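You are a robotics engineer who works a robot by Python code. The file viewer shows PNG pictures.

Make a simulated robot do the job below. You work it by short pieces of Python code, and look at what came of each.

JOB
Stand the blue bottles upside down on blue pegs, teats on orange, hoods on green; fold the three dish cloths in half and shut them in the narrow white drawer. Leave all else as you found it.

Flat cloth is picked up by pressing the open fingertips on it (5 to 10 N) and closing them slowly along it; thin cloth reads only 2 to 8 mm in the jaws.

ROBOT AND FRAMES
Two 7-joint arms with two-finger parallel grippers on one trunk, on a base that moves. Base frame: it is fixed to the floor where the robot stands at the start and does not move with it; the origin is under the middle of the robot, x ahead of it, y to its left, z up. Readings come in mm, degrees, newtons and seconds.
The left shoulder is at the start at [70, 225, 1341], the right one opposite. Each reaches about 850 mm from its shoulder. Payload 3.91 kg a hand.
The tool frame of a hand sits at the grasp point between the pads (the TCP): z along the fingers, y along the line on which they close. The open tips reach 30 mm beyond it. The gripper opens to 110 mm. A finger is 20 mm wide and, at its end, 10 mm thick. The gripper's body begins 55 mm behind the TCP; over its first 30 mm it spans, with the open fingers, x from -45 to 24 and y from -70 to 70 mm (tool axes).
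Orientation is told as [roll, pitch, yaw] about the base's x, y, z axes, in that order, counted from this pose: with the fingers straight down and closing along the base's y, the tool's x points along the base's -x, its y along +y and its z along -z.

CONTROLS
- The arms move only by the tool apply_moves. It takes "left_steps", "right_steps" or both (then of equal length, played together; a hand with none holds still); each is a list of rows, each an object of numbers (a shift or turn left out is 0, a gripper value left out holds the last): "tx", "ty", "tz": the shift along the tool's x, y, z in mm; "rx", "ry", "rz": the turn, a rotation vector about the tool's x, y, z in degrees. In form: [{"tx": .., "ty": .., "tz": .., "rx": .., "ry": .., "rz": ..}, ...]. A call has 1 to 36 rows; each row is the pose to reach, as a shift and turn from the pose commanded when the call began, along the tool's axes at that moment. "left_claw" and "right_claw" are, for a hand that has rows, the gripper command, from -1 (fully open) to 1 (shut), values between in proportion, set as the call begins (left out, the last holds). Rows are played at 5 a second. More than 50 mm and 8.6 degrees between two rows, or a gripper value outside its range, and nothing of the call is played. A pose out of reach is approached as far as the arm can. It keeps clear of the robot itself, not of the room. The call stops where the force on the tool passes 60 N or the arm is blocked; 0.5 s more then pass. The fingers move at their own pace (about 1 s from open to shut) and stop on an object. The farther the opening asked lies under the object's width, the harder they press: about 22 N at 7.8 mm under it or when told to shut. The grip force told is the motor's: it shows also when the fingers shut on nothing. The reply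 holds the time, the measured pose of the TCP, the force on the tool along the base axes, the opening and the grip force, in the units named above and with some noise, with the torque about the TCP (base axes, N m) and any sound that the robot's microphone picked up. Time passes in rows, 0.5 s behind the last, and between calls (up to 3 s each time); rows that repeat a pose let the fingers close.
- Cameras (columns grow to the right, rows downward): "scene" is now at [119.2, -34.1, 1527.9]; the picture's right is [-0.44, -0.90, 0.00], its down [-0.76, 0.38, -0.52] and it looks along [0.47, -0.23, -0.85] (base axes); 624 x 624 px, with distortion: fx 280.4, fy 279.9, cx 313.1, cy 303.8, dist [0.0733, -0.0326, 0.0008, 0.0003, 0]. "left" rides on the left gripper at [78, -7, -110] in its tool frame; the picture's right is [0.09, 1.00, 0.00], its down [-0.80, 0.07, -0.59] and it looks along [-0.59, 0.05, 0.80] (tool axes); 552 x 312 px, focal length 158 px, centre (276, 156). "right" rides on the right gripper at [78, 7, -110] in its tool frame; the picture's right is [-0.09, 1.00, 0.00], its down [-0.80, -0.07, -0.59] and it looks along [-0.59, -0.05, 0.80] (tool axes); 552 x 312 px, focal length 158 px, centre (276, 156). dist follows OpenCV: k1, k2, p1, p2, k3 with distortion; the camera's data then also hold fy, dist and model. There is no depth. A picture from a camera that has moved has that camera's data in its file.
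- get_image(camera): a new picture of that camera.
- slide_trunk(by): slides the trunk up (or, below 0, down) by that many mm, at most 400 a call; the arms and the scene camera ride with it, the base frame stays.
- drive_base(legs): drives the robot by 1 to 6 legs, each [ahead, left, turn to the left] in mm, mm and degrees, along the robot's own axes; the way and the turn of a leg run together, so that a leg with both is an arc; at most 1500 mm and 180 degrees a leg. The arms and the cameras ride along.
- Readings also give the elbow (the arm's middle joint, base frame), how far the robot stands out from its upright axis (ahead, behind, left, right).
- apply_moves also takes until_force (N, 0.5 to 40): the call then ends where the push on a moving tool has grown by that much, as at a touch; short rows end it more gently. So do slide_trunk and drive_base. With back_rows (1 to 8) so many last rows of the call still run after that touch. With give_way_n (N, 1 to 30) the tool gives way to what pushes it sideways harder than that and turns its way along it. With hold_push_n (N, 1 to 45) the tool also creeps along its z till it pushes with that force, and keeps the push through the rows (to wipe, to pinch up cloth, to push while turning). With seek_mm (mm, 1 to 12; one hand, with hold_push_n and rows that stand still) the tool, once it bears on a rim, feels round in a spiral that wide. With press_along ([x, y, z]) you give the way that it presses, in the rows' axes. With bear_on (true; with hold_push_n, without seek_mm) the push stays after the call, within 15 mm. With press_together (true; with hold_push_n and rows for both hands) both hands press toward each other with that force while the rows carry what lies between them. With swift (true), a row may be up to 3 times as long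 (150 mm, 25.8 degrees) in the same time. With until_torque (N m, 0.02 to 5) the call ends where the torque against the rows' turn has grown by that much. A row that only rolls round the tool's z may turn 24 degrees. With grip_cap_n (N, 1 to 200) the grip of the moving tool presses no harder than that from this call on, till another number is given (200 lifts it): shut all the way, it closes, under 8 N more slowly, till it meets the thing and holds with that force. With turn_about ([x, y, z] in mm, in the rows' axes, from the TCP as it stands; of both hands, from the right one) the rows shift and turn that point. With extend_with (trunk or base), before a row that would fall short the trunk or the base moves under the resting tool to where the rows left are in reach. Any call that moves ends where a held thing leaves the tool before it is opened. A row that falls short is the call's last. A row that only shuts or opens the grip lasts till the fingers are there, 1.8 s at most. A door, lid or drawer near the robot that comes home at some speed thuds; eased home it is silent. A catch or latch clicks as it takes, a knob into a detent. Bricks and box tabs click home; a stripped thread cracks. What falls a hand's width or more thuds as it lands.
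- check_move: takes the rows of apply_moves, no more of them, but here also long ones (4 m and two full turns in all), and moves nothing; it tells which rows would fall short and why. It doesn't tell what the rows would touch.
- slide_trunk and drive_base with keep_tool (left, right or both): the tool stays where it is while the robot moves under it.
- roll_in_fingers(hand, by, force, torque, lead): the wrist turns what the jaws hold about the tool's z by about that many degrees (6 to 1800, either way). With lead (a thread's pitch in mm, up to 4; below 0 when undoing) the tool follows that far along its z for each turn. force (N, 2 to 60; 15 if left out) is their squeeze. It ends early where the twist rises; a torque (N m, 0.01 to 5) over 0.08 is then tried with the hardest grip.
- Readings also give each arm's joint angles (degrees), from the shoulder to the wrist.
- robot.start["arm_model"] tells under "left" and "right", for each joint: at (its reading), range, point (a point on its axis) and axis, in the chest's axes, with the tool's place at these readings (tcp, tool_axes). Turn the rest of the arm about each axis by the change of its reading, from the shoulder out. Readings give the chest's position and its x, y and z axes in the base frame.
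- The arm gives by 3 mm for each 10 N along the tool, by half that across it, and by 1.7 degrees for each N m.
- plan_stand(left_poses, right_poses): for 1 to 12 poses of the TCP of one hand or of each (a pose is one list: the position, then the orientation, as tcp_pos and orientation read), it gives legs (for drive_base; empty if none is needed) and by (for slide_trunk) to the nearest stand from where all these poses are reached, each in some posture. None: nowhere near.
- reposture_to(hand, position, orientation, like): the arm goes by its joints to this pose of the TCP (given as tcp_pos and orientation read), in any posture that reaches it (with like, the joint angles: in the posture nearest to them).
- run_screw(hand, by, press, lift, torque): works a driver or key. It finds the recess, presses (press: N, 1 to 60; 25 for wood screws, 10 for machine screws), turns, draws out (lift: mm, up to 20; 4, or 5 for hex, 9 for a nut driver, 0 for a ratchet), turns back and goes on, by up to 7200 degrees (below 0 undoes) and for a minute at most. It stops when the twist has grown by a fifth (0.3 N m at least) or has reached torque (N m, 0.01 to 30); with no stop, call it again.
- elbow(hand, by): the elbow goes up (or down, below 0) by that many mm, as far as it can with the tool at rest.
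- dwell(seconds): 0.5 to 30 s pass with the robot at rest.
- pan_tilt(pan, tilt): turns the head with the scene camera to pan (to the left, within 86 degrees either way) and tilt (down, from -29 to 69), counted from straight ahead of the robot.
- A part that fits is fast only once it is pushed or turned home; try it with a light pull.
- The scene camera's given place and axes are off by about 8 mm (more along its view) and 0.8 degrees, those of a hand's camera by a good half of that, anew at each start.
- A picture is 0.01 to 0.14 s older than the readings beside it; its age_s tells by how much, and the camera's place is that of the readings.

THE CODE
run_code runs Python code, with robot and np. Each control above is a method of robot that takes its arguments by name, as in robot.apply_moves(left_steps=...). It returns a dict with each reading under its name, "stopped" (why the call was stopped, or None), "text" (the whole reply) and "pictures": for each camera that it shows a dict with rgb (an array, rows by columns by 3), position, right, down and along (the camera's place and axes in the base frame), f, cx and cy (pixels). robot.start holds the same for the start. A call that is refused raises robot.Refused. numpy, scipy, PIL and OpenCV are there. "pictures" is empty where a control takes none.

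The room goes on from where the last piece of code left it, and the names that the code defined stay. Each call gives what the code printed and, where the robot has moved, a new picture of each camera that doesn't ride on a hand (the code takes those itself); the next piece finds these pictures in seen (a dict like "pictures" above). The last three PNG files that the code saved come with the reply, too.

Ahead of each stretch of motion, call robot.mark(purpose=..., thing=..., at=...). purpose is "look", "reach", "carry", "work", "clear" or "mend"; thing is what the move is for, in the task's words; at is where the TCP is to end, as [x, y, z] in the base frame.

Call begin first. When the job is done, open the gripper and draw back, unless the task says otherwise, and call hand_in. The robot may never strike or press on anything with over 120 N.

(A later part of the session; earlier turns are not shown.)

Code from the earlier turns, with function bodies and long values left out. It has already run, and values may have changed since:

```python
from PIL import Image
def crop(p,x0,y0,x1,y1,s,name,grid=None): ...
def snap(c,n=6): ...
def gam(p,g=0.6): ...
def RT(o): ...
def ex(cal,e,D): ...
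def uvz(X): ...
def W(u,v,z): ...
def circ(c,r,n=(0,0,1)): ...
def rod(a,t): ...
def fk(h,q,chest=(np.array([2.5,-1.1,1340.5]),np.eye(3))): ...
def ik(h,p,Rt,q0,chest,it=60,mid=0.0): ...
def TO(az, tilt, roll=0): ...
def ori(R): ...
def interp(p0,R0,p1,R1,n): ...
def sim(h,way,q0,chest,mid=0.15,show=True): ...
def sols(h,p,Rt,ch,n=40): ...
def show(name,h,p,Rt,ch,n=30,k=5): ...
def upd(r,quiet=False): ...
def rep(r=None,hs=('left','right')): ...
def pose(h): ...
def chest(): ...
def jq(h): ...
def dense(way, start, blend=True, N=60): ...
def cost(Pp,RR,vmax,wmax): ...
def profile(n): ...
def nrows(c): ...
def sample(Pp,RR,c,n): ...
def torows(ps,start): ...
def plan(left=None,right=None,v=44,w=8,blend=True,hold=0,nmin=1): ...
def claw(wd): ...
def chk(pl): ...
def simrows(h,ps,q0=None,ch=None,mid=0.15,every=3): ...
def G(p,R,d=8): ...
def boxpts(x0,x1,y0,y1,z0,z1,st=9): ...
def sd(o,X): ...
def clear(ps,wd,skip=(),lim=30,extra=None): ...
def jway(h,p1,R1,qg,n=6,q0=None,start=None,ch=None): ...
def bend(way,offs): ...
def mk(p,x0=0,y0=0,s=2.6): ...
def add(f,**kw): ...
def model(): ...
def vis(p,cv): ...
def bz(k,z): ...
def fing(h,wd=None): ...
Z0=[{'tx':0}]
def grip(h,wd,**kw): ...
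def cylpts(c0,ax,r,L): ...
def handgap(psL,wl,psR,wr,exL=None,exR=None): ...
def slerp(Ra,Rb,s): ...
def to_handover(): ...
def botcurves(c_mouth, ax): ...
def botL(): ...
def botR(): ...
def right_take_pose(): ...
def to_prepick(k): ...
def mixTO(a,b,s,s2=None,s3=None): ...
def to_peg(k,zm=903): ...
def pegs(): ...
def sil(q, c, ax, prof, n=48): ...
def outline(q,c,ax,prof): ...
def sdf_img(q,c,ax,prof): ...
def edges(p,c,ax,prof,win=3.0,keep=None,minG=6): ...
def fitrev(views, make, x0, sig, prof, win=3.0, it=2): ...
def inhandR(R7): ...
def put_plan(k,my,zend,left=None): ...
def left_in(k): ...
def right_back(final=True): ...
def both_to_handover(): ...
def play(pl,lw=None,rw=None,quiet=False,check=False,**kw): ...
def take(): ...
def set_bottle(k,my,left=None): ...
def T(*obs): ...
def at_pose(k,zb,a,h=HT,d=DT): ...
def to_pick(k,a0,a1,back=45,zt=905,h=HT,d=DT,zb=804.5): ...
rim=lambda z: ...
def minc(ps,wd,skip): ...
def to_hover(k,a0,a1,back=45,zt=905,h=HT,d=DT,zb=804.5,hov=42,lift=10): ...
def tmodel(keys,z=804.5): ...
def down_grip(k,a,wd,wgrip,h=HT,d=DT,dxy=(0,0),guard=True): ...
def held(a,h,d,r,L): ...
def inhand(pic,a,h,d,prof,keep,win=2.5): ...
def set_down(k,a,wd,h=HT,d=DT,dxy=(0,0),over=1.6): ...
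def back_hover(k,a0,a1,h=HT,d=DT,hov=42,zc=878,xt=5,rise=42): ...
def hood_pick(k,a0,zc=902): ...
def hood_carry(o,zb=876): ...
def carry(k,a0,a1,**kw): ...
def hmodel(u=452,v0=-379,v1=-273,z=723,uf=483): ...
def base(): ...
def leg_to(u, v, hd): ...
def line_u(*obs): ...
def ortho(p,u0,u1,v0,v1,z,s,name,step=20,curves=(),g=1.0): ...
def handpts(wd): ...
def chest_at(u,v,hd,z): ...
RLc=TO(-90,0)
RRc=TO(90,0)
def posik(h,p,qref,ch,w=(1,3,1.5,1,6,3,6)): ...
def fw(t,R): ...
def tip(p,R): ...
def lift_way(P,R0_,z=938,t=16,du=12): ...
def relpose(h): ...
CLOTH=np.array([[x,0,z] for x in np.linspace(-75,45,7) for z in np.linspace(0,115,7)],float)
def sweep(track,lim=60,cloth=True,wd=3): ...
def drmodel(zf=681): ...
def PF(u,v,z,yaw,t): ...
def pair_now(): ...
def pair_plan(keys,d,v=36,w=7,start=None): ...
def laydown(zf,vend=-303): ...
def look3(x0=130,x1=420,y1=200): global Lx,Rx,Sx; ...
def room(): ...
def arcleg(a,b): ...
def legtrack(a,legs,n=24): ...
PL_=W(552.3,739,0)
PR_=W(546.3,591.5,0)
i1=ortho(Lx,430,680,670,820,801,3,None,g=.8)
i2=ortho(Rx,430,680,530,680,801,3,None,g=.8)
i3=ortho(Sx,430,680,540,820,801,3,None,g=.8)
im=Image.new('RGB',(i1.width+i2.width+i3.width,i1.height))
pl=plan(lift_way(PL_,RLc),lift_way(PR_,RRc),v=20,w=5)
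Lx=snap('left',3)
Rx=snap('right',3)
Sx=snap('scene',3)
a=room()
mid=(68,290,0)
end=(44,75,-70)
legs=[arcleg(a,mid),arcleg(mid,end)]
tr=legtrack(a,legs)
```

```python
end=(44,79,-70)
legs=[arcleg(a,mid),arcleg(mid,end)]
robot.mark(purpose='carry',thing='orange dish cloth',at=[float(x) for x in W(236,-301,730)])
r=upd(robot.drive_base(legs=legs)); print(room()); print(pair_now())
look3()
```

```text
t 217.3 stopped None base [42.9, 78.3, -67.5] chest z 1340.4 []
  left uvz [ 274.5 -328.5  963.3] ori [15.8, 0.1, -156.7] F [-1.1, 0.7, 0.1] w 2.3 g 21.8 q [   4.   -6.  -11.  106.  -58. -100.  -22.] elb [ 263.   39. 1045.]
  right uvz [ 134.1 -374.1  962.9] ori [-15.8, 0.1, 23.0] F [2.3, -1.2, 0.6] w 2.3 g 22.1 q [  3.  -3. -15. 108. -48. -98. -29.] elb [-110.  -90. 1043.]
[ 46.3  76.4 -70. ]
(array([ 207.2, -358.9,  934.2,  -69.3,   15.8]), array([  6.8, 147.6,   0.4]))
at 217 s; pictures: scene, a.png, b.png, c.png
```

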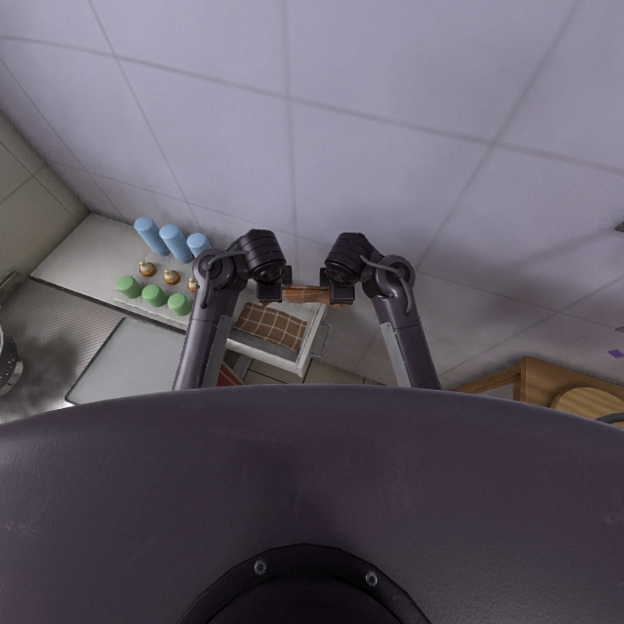

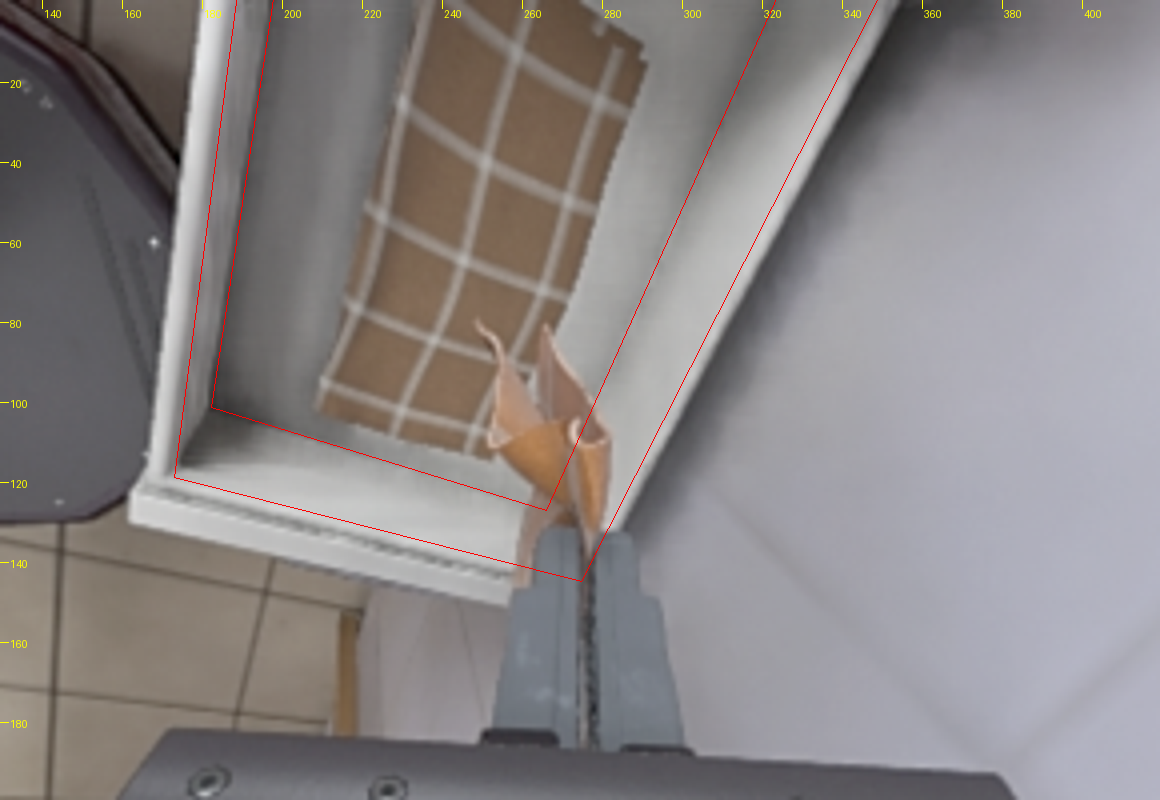

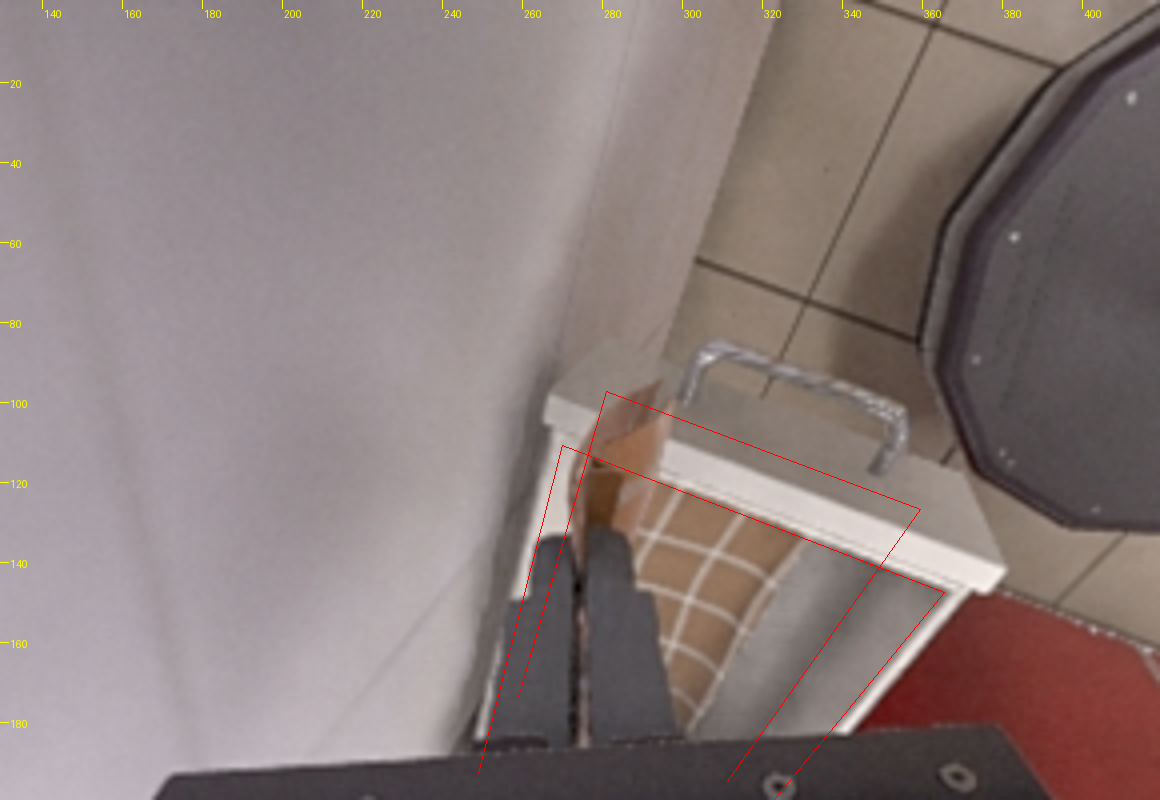

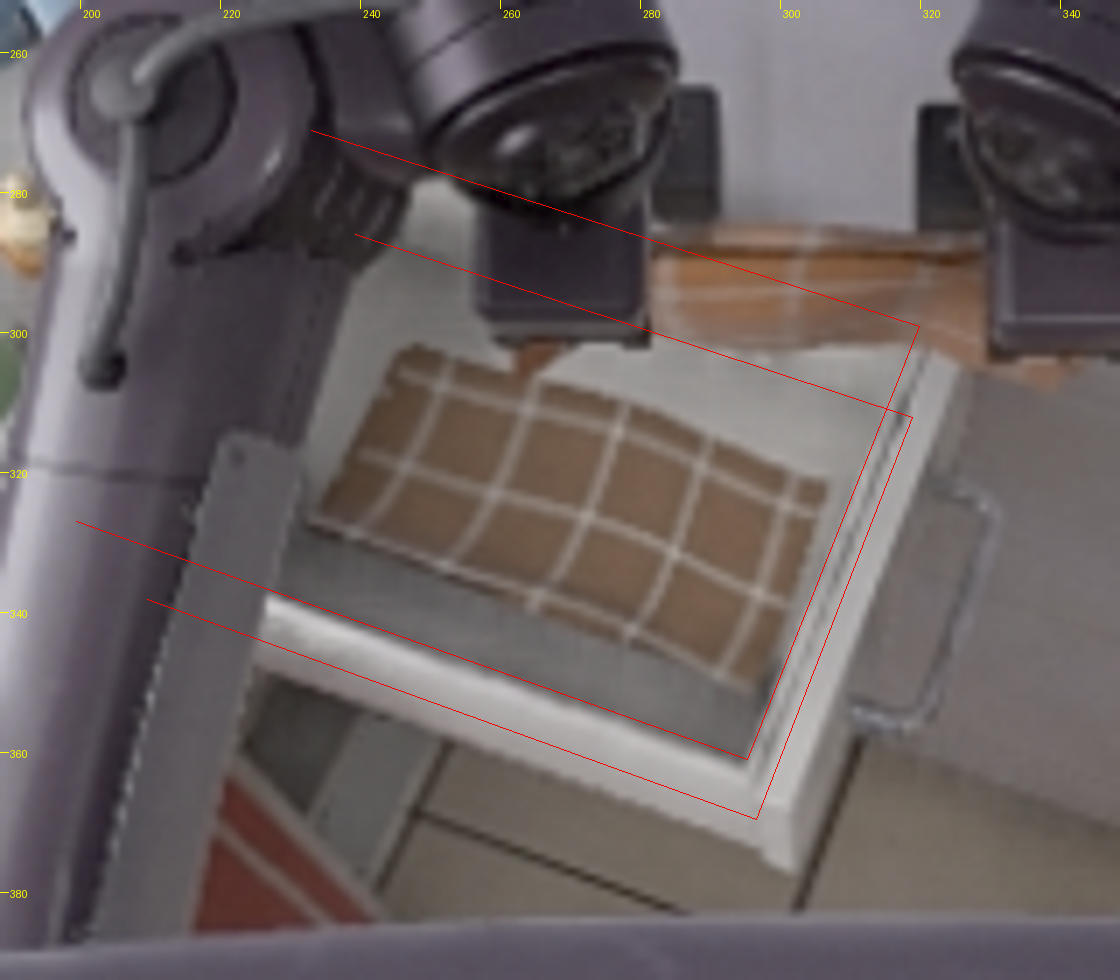

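```python
s0,dpair=pair_now(); dpair[2]=0; YD=-88.5
pl=pair_plan([(300,-378,897,YD+2,16),(309,-384,844,YD,16),(309,-386,787,YD,16)],dpair,v=30)
print(len(pl['left'])); clear(pl['left'],3,lim=60,extra=CLOTH); clear(pl['right'],3,lim=60,extra=CLOTH)
clear(pl['left'],3,lim=60); clear(pl['right'],3,lim=60)
chk(pl)
```

```text
10
clearance {'wall': (29, 9), 'cab': (53, 9), 'drR': (14, 8), 'blue1': (25, 8), 'drB': (25, 9)}
clearance {'wall': (29, 0), 'drR': (18, 9), 'drF': (3, 7), 'drB': (23, 9)}
clearance {'wall': (29, 9), 'blue1': (25, 8), 'drR': (33, 9)}
clearance {'wall': (29, 0), 'drR': (34, 9), 'drF': (38, 9)}
10 rows: every row is in reach
at 217 s; pictures: scene
```

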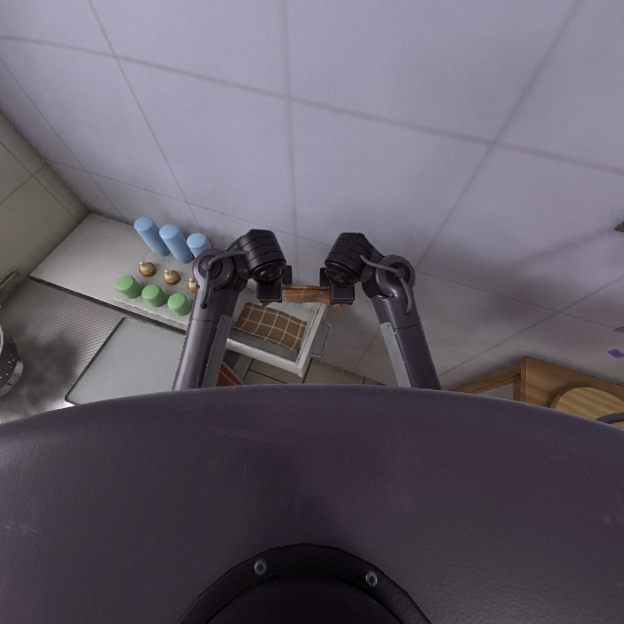

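```python
robot.mark(purpose='carry',thing='orange dish cloth',at=[float(x) for x in pl['right'][-1][0]])
r=play(pl); print(pair_now())
look3()
```

```text
t 219.7 stopped None base [42.9, 78.3, -67.5] chest z 1340.5 []
  left uvz [ 383.4 -379.2  816.5] ori [16.1, 0.0, -175.8] F [-0.8, 0.7, 0.5] w 2.3 g 21.6 q [ 17.  15. -19.  73. -42. -61. -50.] elb [ 381.   15. 1067.]
  right uvz [ 235.7 -376.6  814.9] ori [-16.1, -0.1, 4.1] F [3.4, -1.4, 0.7] w 2.3 g 22.1 q [ 24.   2. -51.  68. -18. -75.  -5.] elb [ -92. -188. 1071.]
  >> ["left joints allow a turn about the tool's z of: [220.0, -130.0]", "right joints allow a turn about the tool's z of: [100.0, -280.0]"]
(array([ 309.8, -386.2,  786.9,  -88.3,   16.1]), array([  6.8, 147.6,   1.6]))
at 220 s; pictures: scene, a.png, b.png, c.png
```

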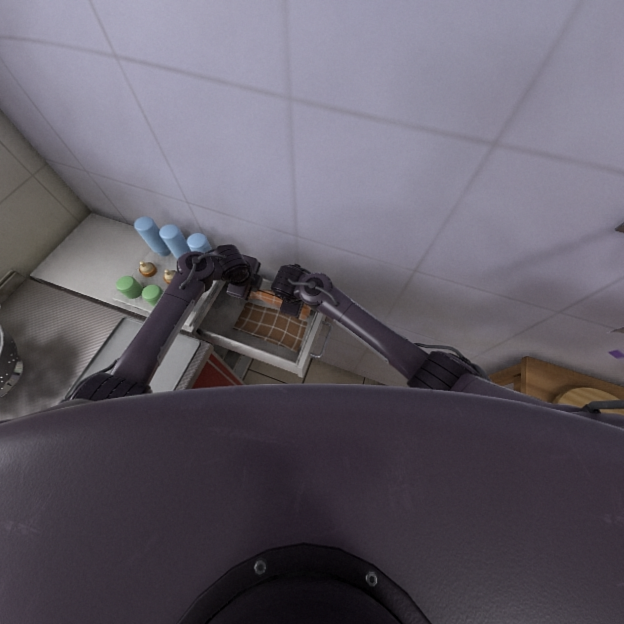

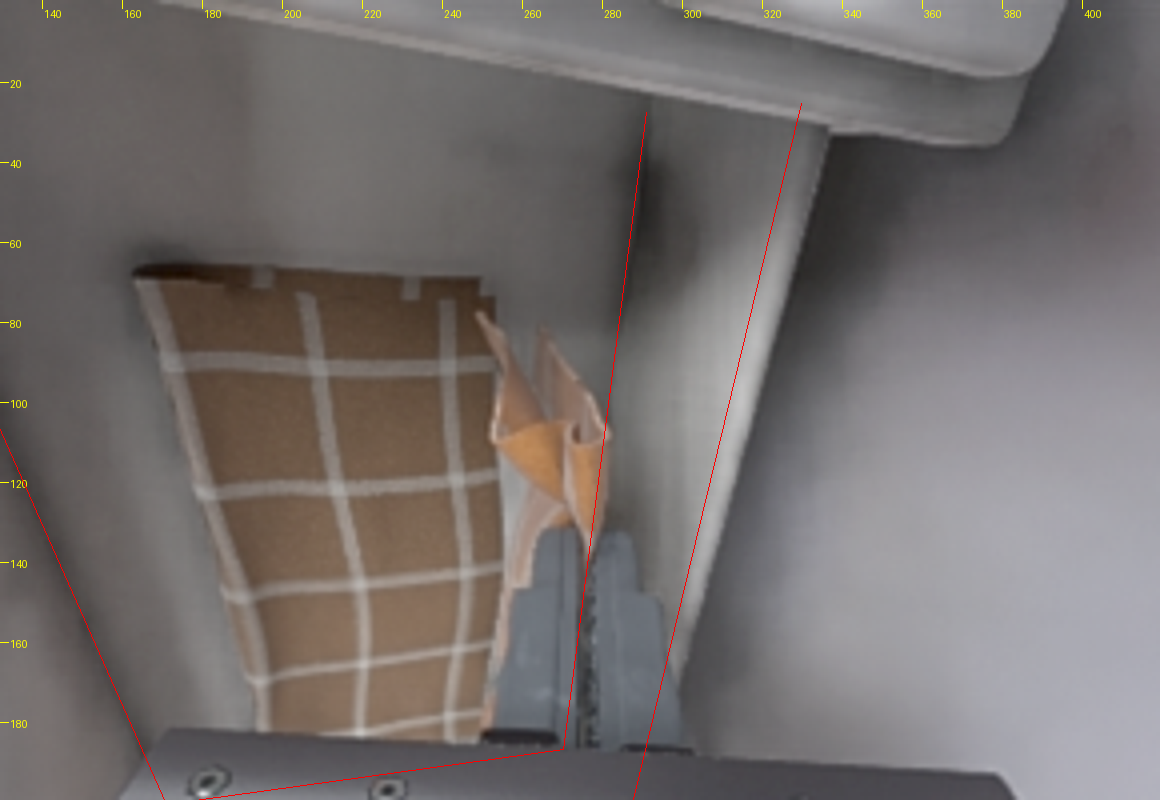

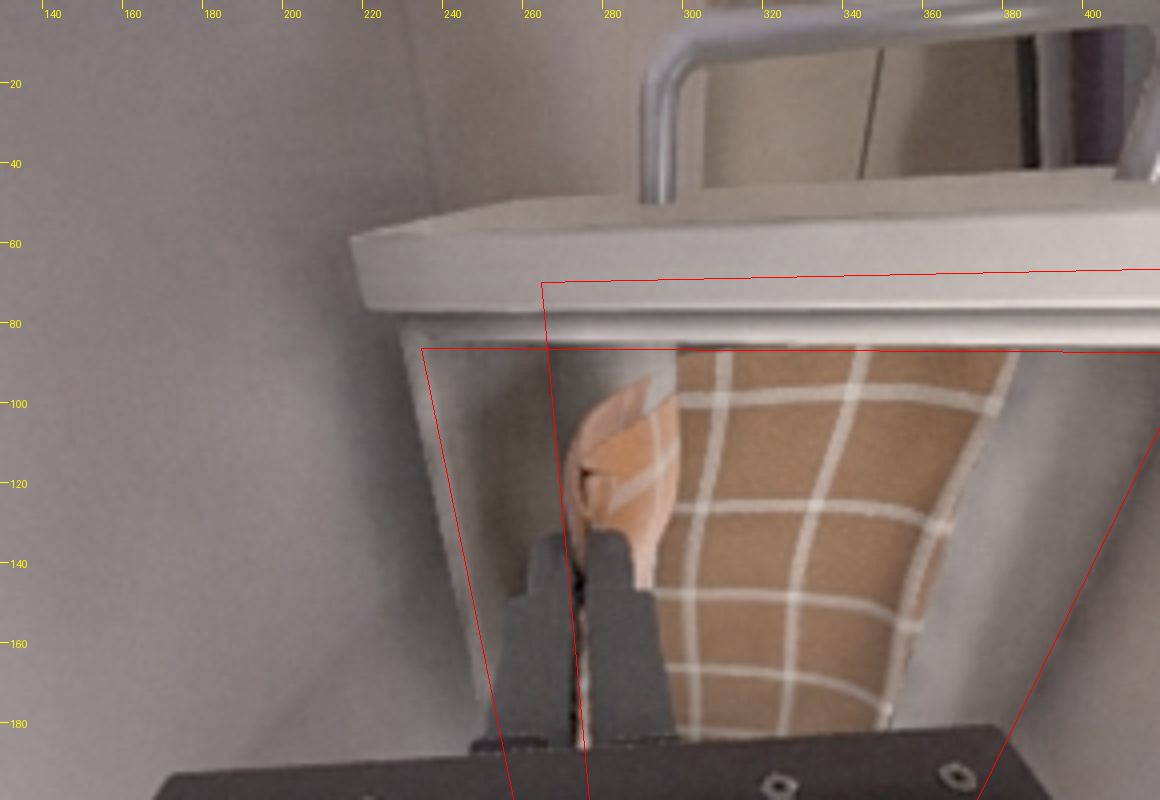

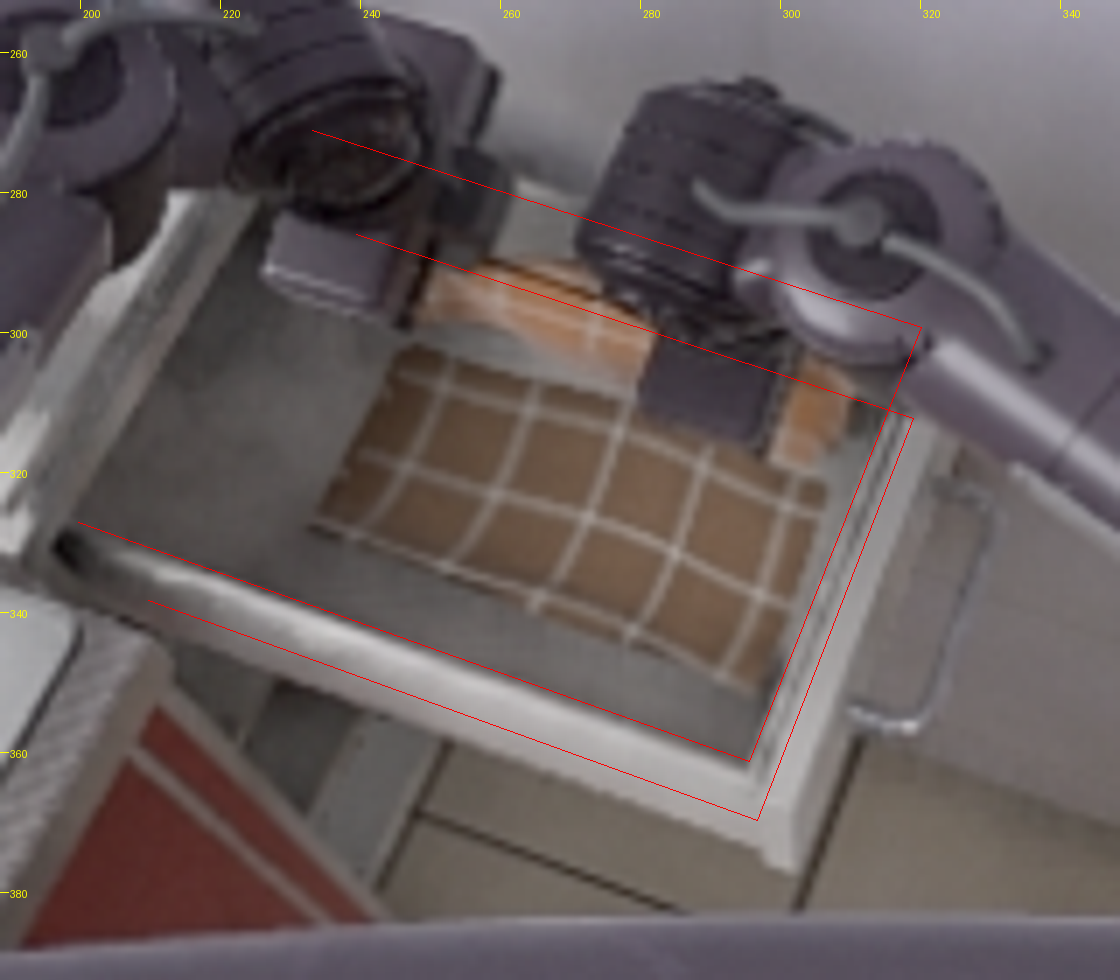

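```python
pl=laydown(zf=685,vend=-304)
print(len(pl['left'])); clear(pl['left'],3,lim=40); clear(pl['right'],3,lim=40)
robot.mark(purpose='work',thing='orange dish cloth',at=[float(x) for x in pl['right'][-1][0]])
r=play(pl,check=True); print(pair_now())
look3(150,400,200)
```

```text
13
clearance {'wall': (29, 0), 'blue1': (25, 0), 'drR': (29, 1), 'tnor1': (34, 12), 'gr1': (26, 12), 'tor1': (19, 12), 'rack': (17, 12), 'drL': (16, 12), 'drB': (17, 12), 'cab': (25, 12)}
clearance {'wall': (32, 0), 'drR': (32, 1), 'drF': (23, 12), 'drL': (13, 12), 'drB': (17, 12)}
t 223.2 stopped None base [42.9, 78.3, -67.5] chest z 1340.5 []
  left uvz [ 383.7 -305.   727.8] ori [-0.1, -0.1, -176.0] F [-1.2, -0.1, 0.6] w 2.3 g 22.3 q [ 18.  13. -22.  57. -43. -63. -51.] elb [ 375.    9. 1066.]
  right uvz [ 236.2 -302.   727.8] ori [-0.3, 0.0, 4.1] F [0.9, -1.5, -0.5] w 2.3 g 21.7 q [ 20.  -7. -43.  50. -22. -68.  -8.] elb [ -57. -156. 1066.]
  >> ["left joints allow a turn about the tool's z of: [210.0, -160.0]", "right joints allow a turn about the tool's z of: [0.0, -270.0]"]
(array([ 309.9, -303.6,  697.8,  -88.4,    0.1]), array([  6.8, 147.3,  -0. ]))
at 223 s; pictures: scene, a.png, b.png, c.png
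```

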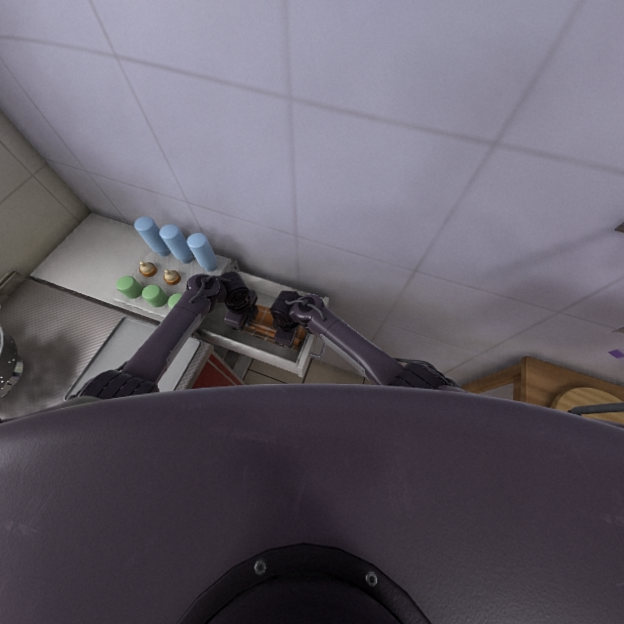

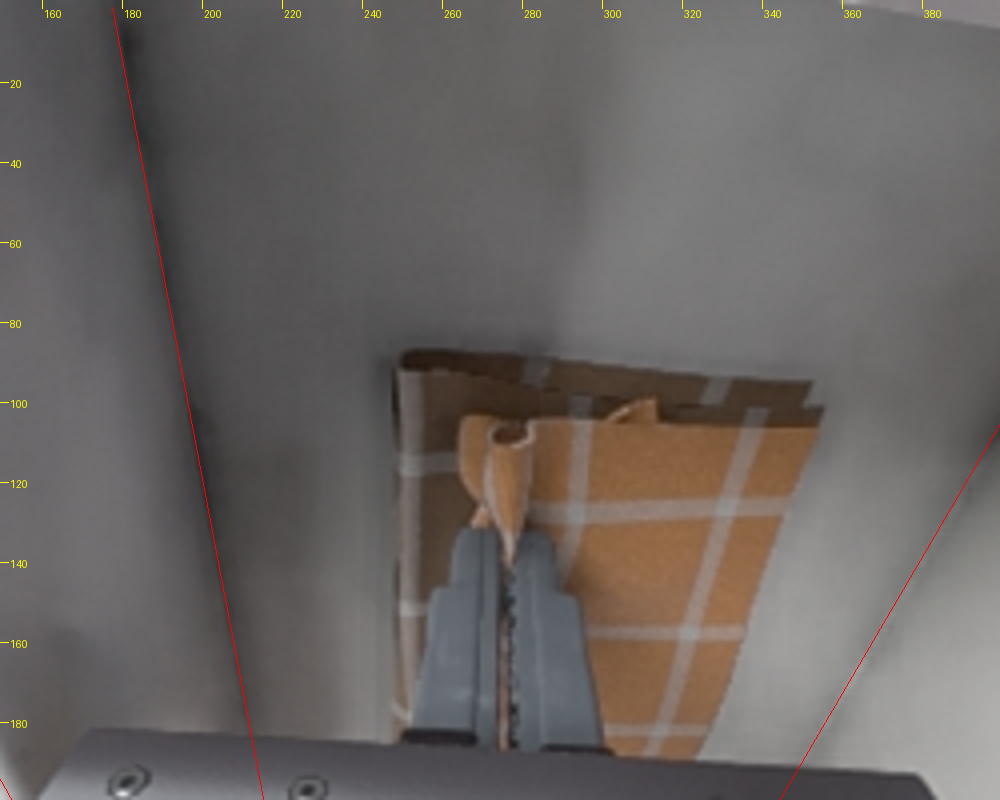

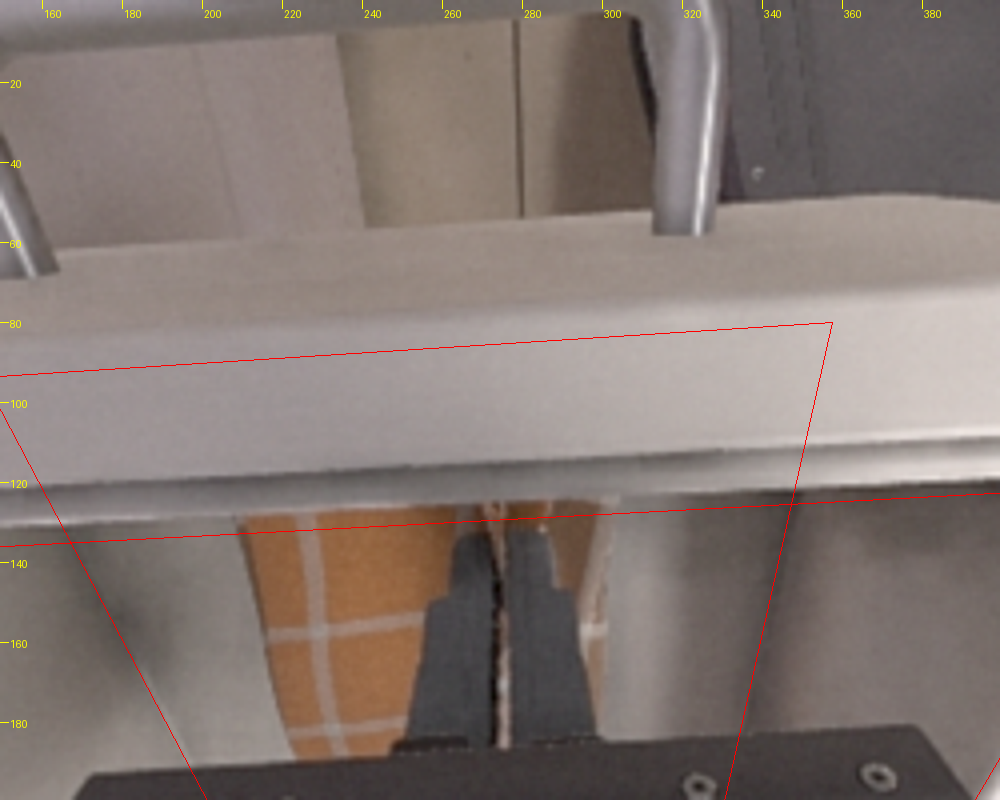

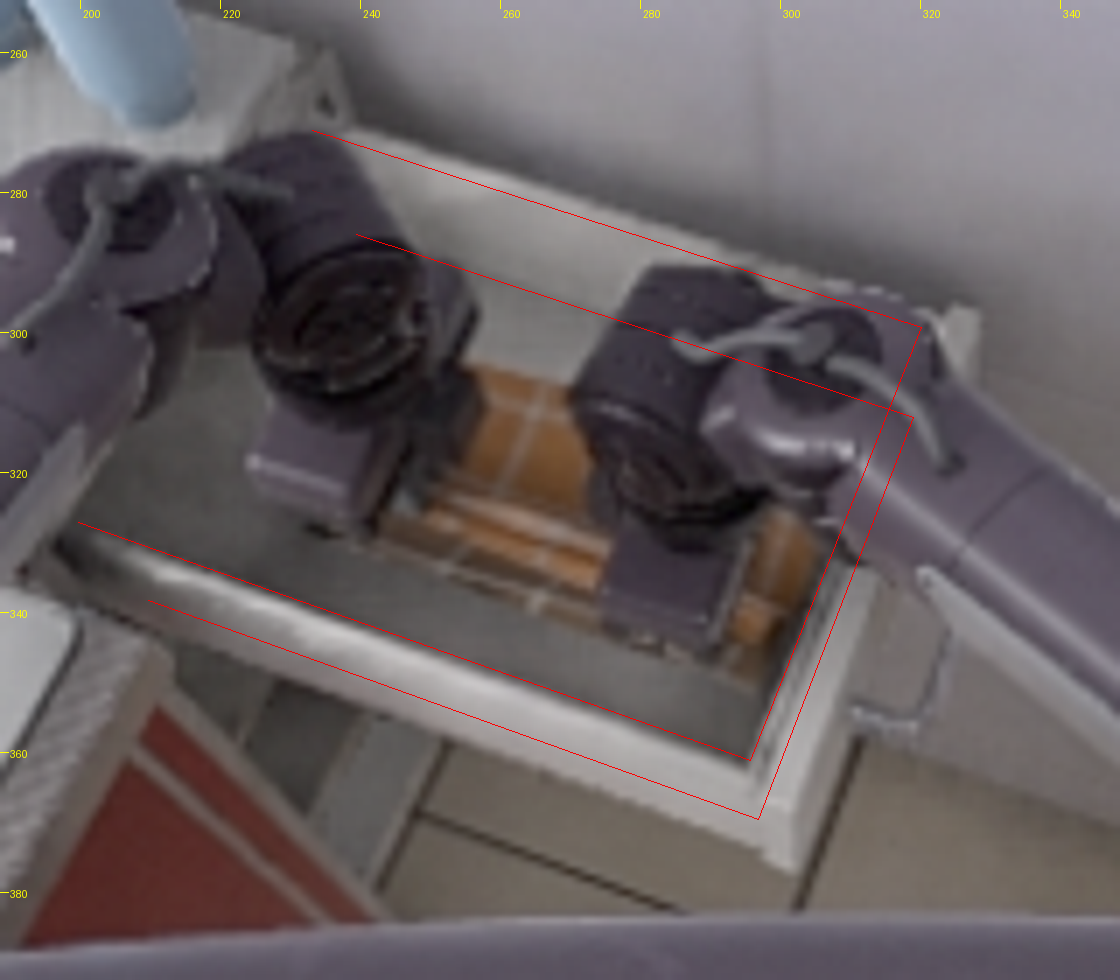

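```python
Lx=snap('left',12);Rx=snap('right',8);Sx=snap('scene',10)
crop(gam(Lx,.6),240,78,365,150,9,'a.png')
ortho(Lx,330,450,-400,-260,686,8,'b.png',g=.6,step=10)
ortho(Sx,180,450,-410,-250,688,4,'c.png',g=.6,step=20)
```

```text
at 223 s; pictures: a.png, b.png, c.png
```

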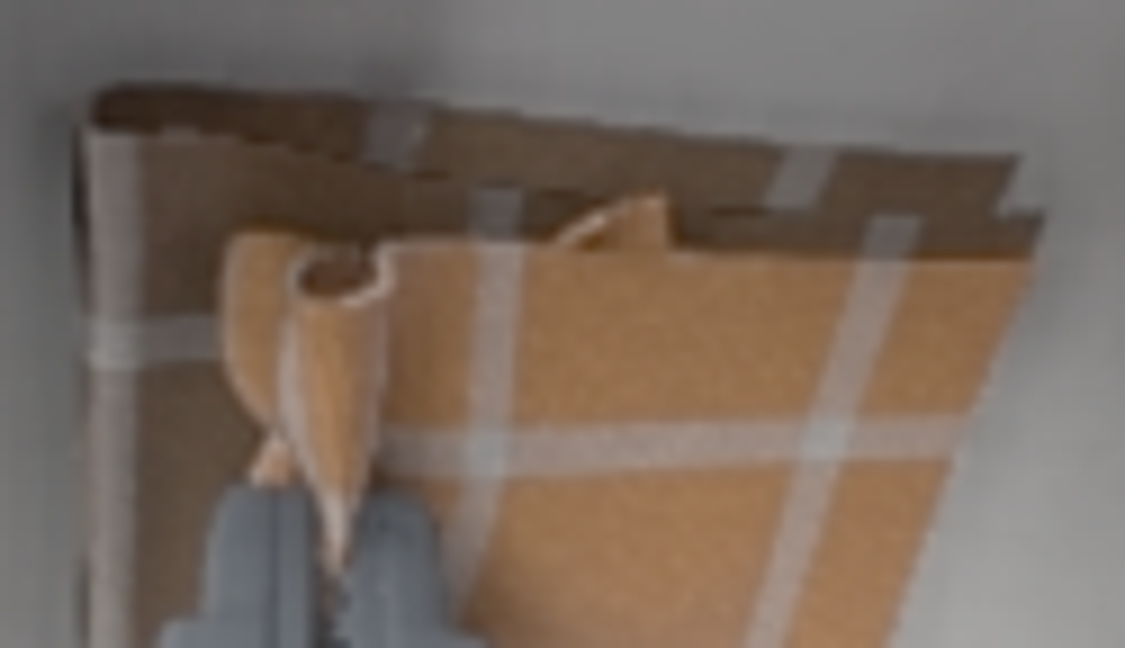

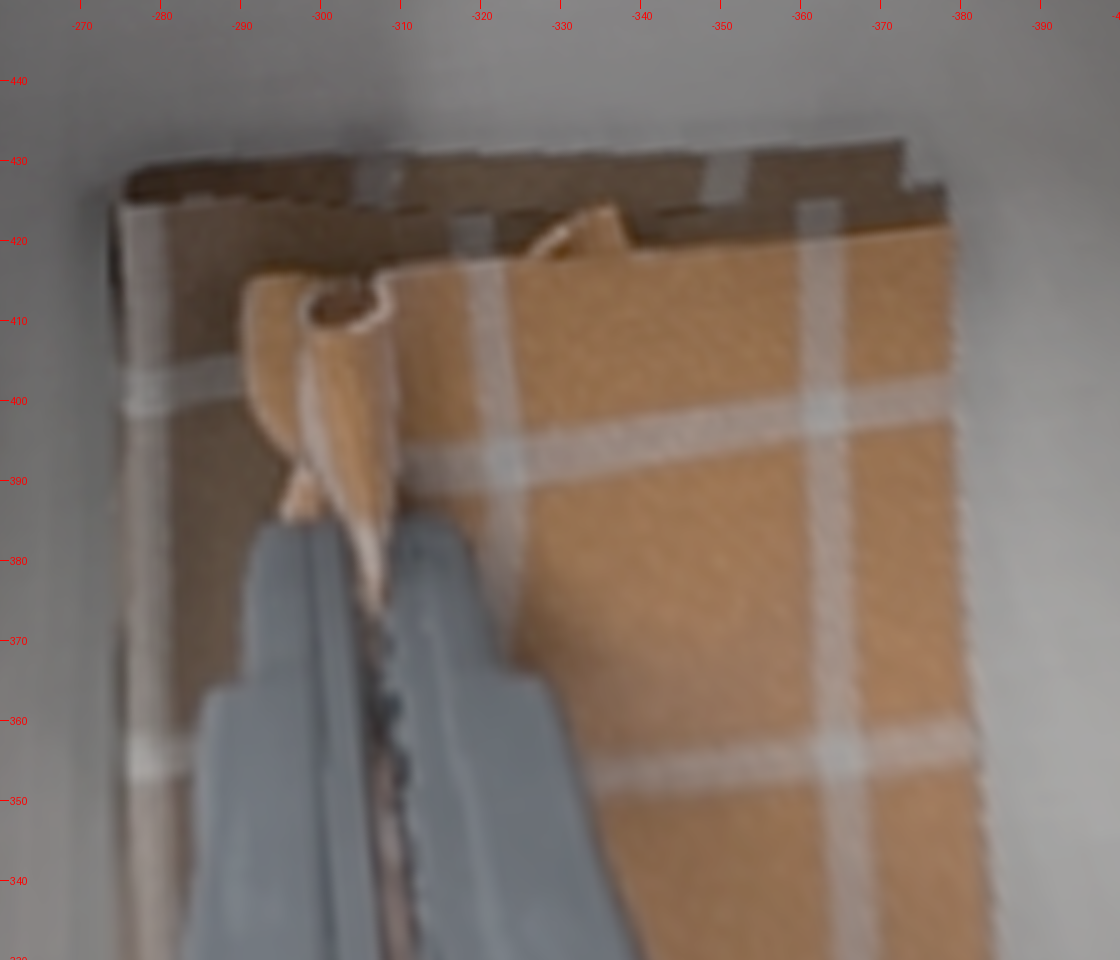

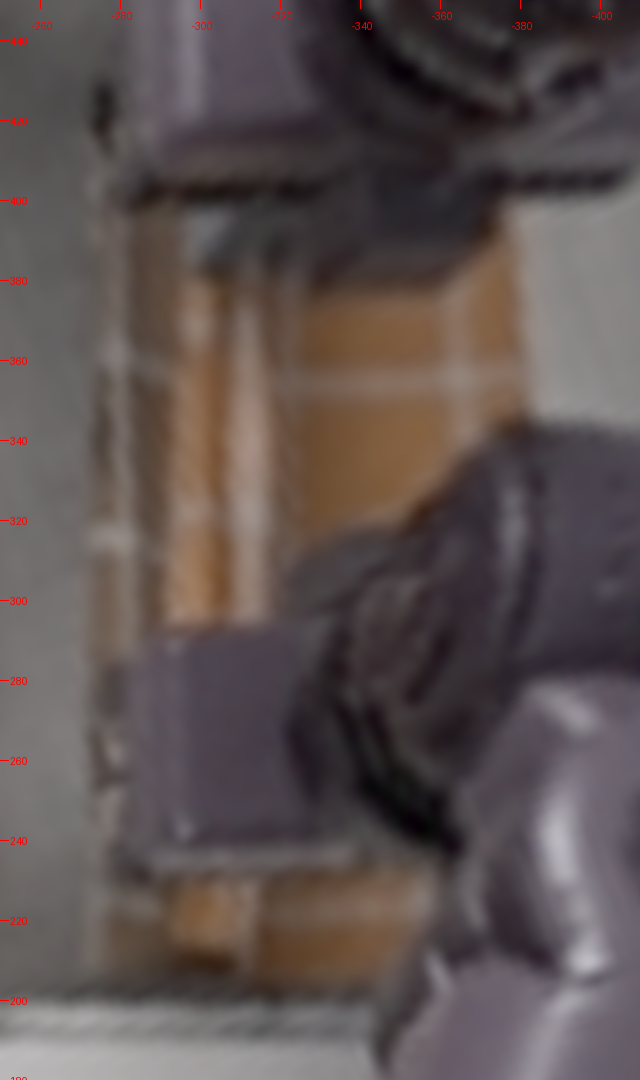

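```python
s=pair_now()[0]
pl=pair_plan([(s[0],-294,706,YD,0),(s[0],-278,704,YD,0)],dpair,v=7,w=4)
print(len(pl['left'])); 
for wd in (3,40,60):
    clear(pl['left'],wd,lim=40); clear(pl['right'],wd,lim=40)
chk(pl)
```

```text
6
clearance {'cab': (28, 0), 'gr1': (17, 5), 'tor1': (18, 0), 'tnor1': (33, 0), 'rack': (18, 0), 'drL': (15, 0), 'drB': (19, 0), 'counter': (29, 5), 'trayrimR': (33, 5), 'trayrimF': (38, 5)}
clearance {'drL': (13, 0), 'drF': (24, 0), 'drB': (19, 0)}
clearance {'cab': (28, 0), 'gr1': (17, 5), 'tor1': (18, 0), 'tnor1': (33, 0), 'rack': (18, 0), 'drL': (15, 0), 'drB': (19, 0), 'counter': (29, 5), 'trayrimR': (33, 5), 'trayrimF': (38, 5)}
clearance {'drL': (13, 0), 'drF': (24, 0), 'drB': (19, 0)}
clearance {'cab': (28, 0), 'gr1': (17, 5), 'tor1': (18, 0), 'tnor1': (33, 0), 'rack': (18, 0), 'drL': (11, 5), 'drB': (19, 0), 'counter': (29, 5), 'trayrimR': (33, 5), 'trayrimF': (38, 5)}
clearance {'drL': (8, 5), 'drF': (24, 0), 'drB': (19, 0)}
6 rows: every row is in reach
at 223 s; pictures: scene
```

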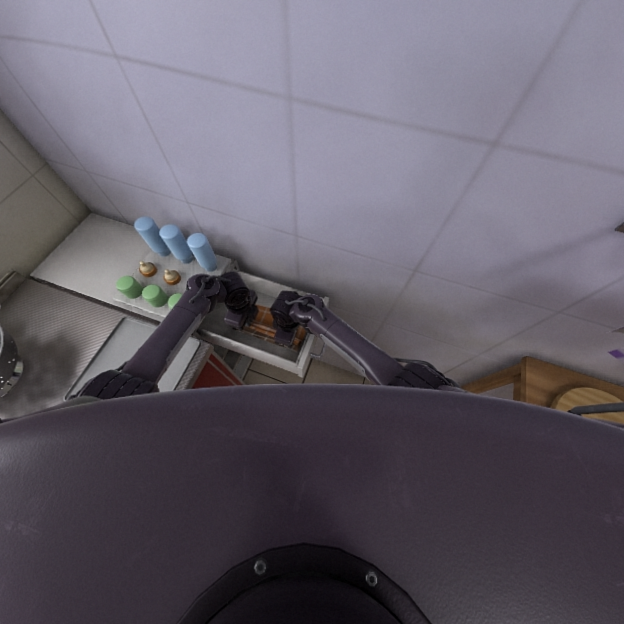

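```python
pl=pair_plan([(s[0],-294,704,YD,0),(s[0],-280,702,YD,0)],dpair,v=7,w=4)
robot.mark(purpose='work',thing='orange dish cloth',at=[float(x) for x in pl['right'][-1][0]])
r=play(pl); print(pair_now())
Lx=snap('left',10);Rx=snap('right',6);Sx=snap('scene',8)
crop(gam(Lx,.6),240,60,400,190,7,'a.png')
ortho(Lx,330,450,-400,-240,686,7,'b.png',g=.6,step=10)
ortho(Sx,180,450,-410,-230,688,4,'c.png',g=.6,step=20)
```

```text
t 224.6 stopped None base [42.9, 78.3, -67.5] chest z 1340.5 []
  left uvz [ 383.8 -281.3  732.7] ori [-0.1, -0.1, -175.9] F [-1.3, 1.2, -0.9] w 2.3 g 22.4 q [ 13.  15. -20.  64. -46. -64. -49.] elb [ 377.   35. 1061.]
  right uvz [ 236.2 -279.1  732.4] ori [0.2, 0.2, 4.1] F [1.7, -1.3, -1.0] w 2.3 g 22.6 q [ 17.  -6. -44.  55. -22. -70.  -7.] elb [ -65. -143. 1060.]
  >> ["left joints allow a turn about the tool's z of: [210.0, -170.0]", "right joints allow a turn about the tool's z of: [20.0, -270.0]"]
(array([ 309.9, -280.1,  702.6,  -88.4,   -0.2]), array([  6.4, 147.6,   0.3]))
at 225 s; pictures: scene, a.png, b.png, c.png
```

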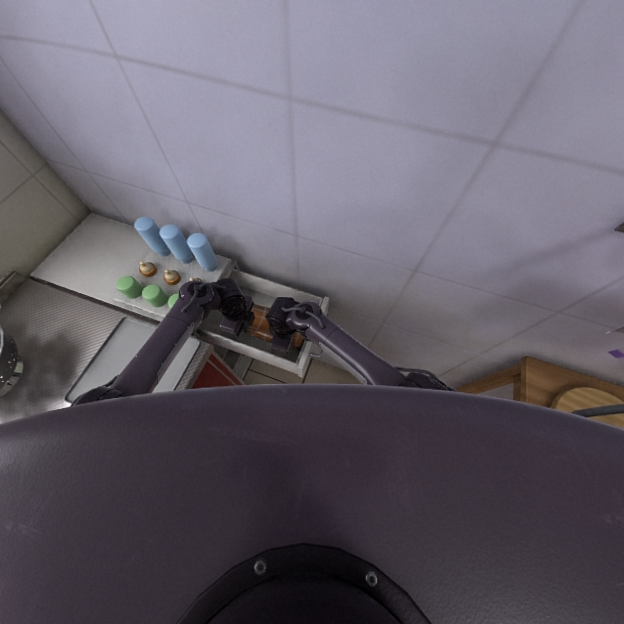

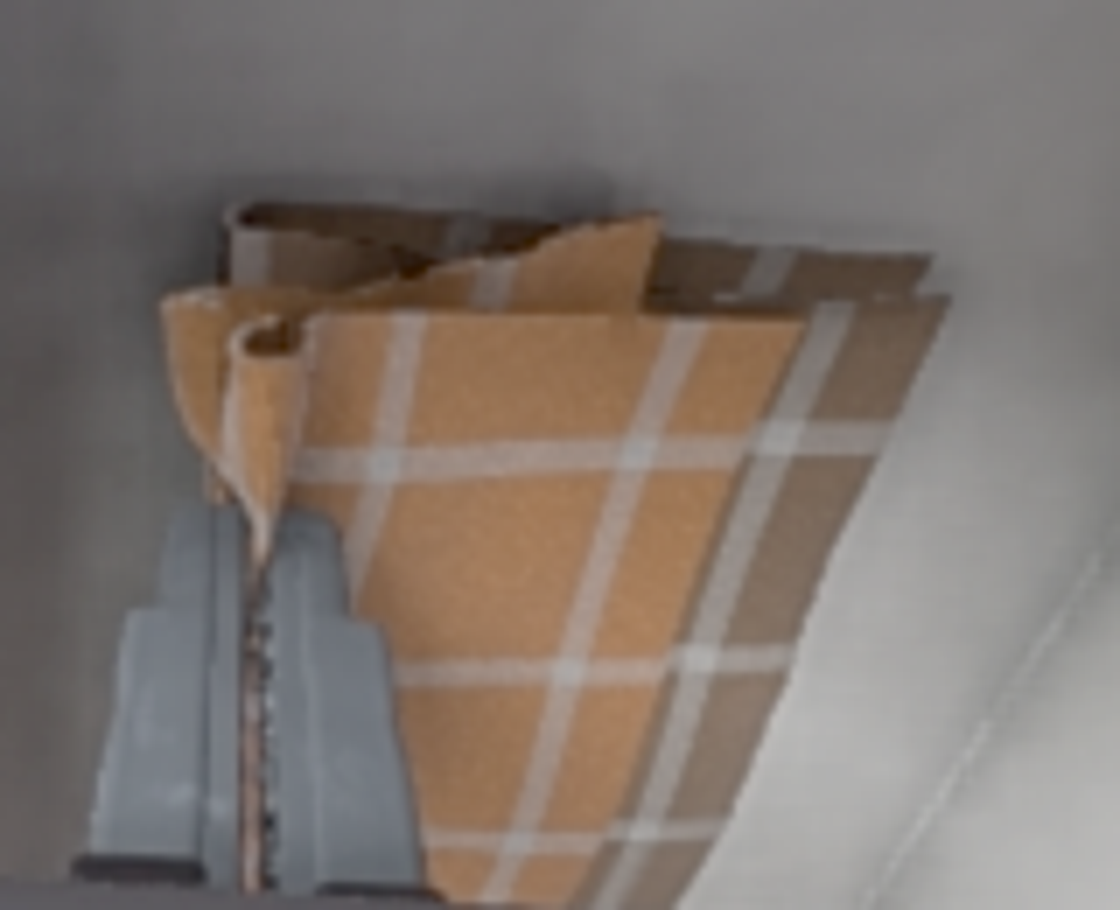

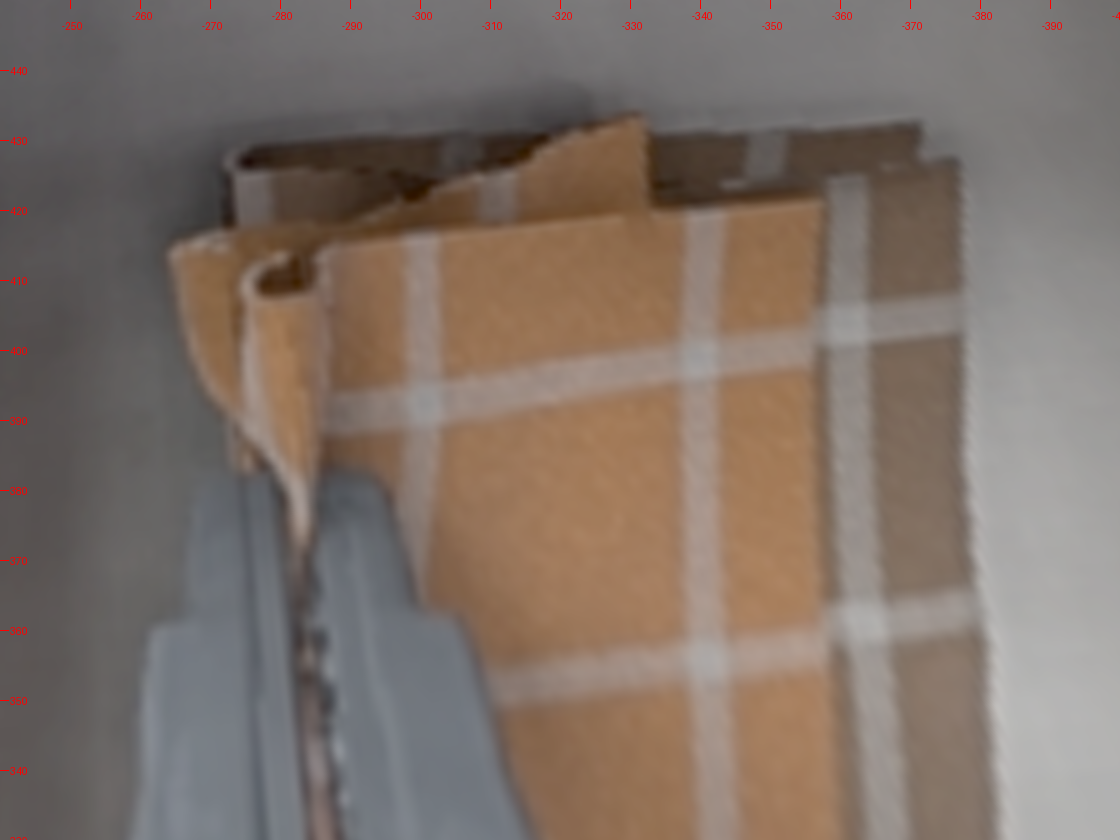

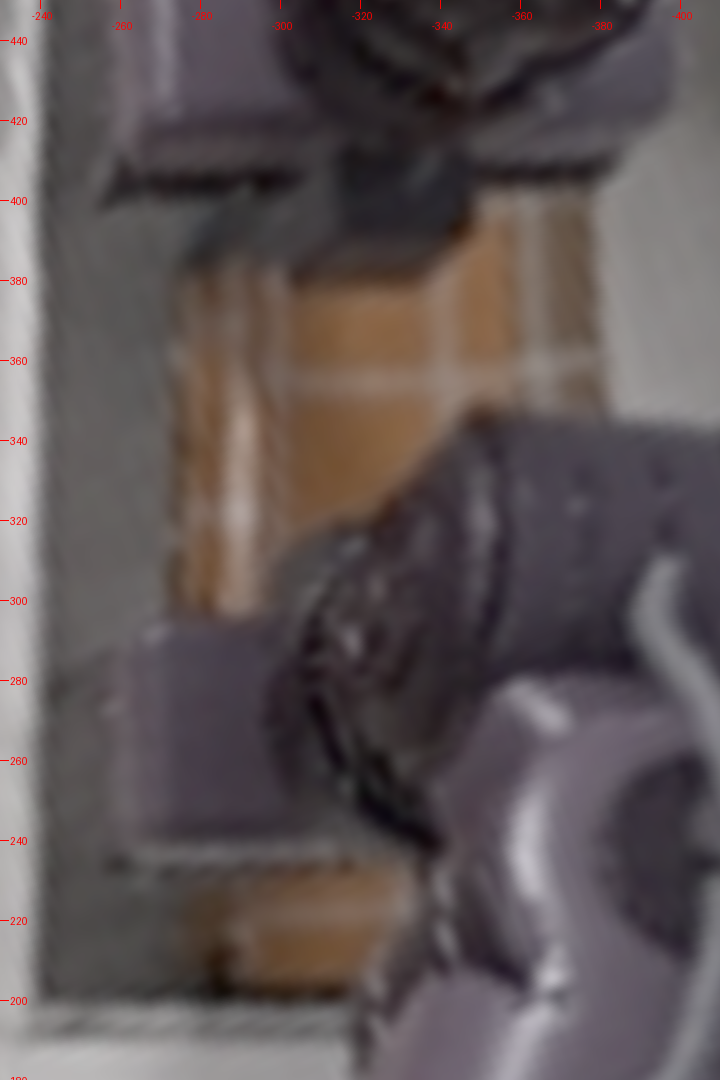

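```python
robot.mark(purpose='clear',thing='orange dish cloth',at=[float(x) for x in pose('right')[0]])
r=upd(robot.apply_moves(left_steps=Z0,right_steps=Z0,left_claw=claw(20),right_claw=claw(20)))
Lx=snap('left',10);Rx=snap('right',6);Sx=snap('scene',8)
crop(gam(Lx,.6),230,60,400,190,7,'a.png')
ortho(Lx,330,450,-400,-240,686,7,'b.png',g=.6,step=10)
ortho(Sx,180,450,-410,-230,688,4,'c.png',g=.6,step=20)
```

```text
t 225.9 stopped None base [42.9, 78.3, -67.5] chest z 1340.5 []
  left uvz [ 383.3 -281.4  732.7] ori [-0.1, -0.2, -176.4] F [1.3, 1.4, -0.5] w 20.5 g 0.0 q [ 13.  15. -20.  64. -46. -64. -49.] elb [ 377.   35. 1061.]
  right uvz [ 235.6 -278.1  732.6] ori [0.3, 0.3, 3.6] F [0.0, -1.4, -0.8] w 20.5 g 0.1 q [ 16.  -6. -44.  55. -22. -70.  -7.] elb [ -66. -142. 1060.]
  >> ['left_mean force: [0.04, 1.28, -0.86]', 'right_mean force: [0.36, -1.25, -0.8]', "left joints allow a turn about the tool's z of: [210.0, -170.0]", "right joints allow a turn about the tool's z of: [20.0, -270.0]"]
at 226 s; pictures: scene, a.png, b.png, c.png
```

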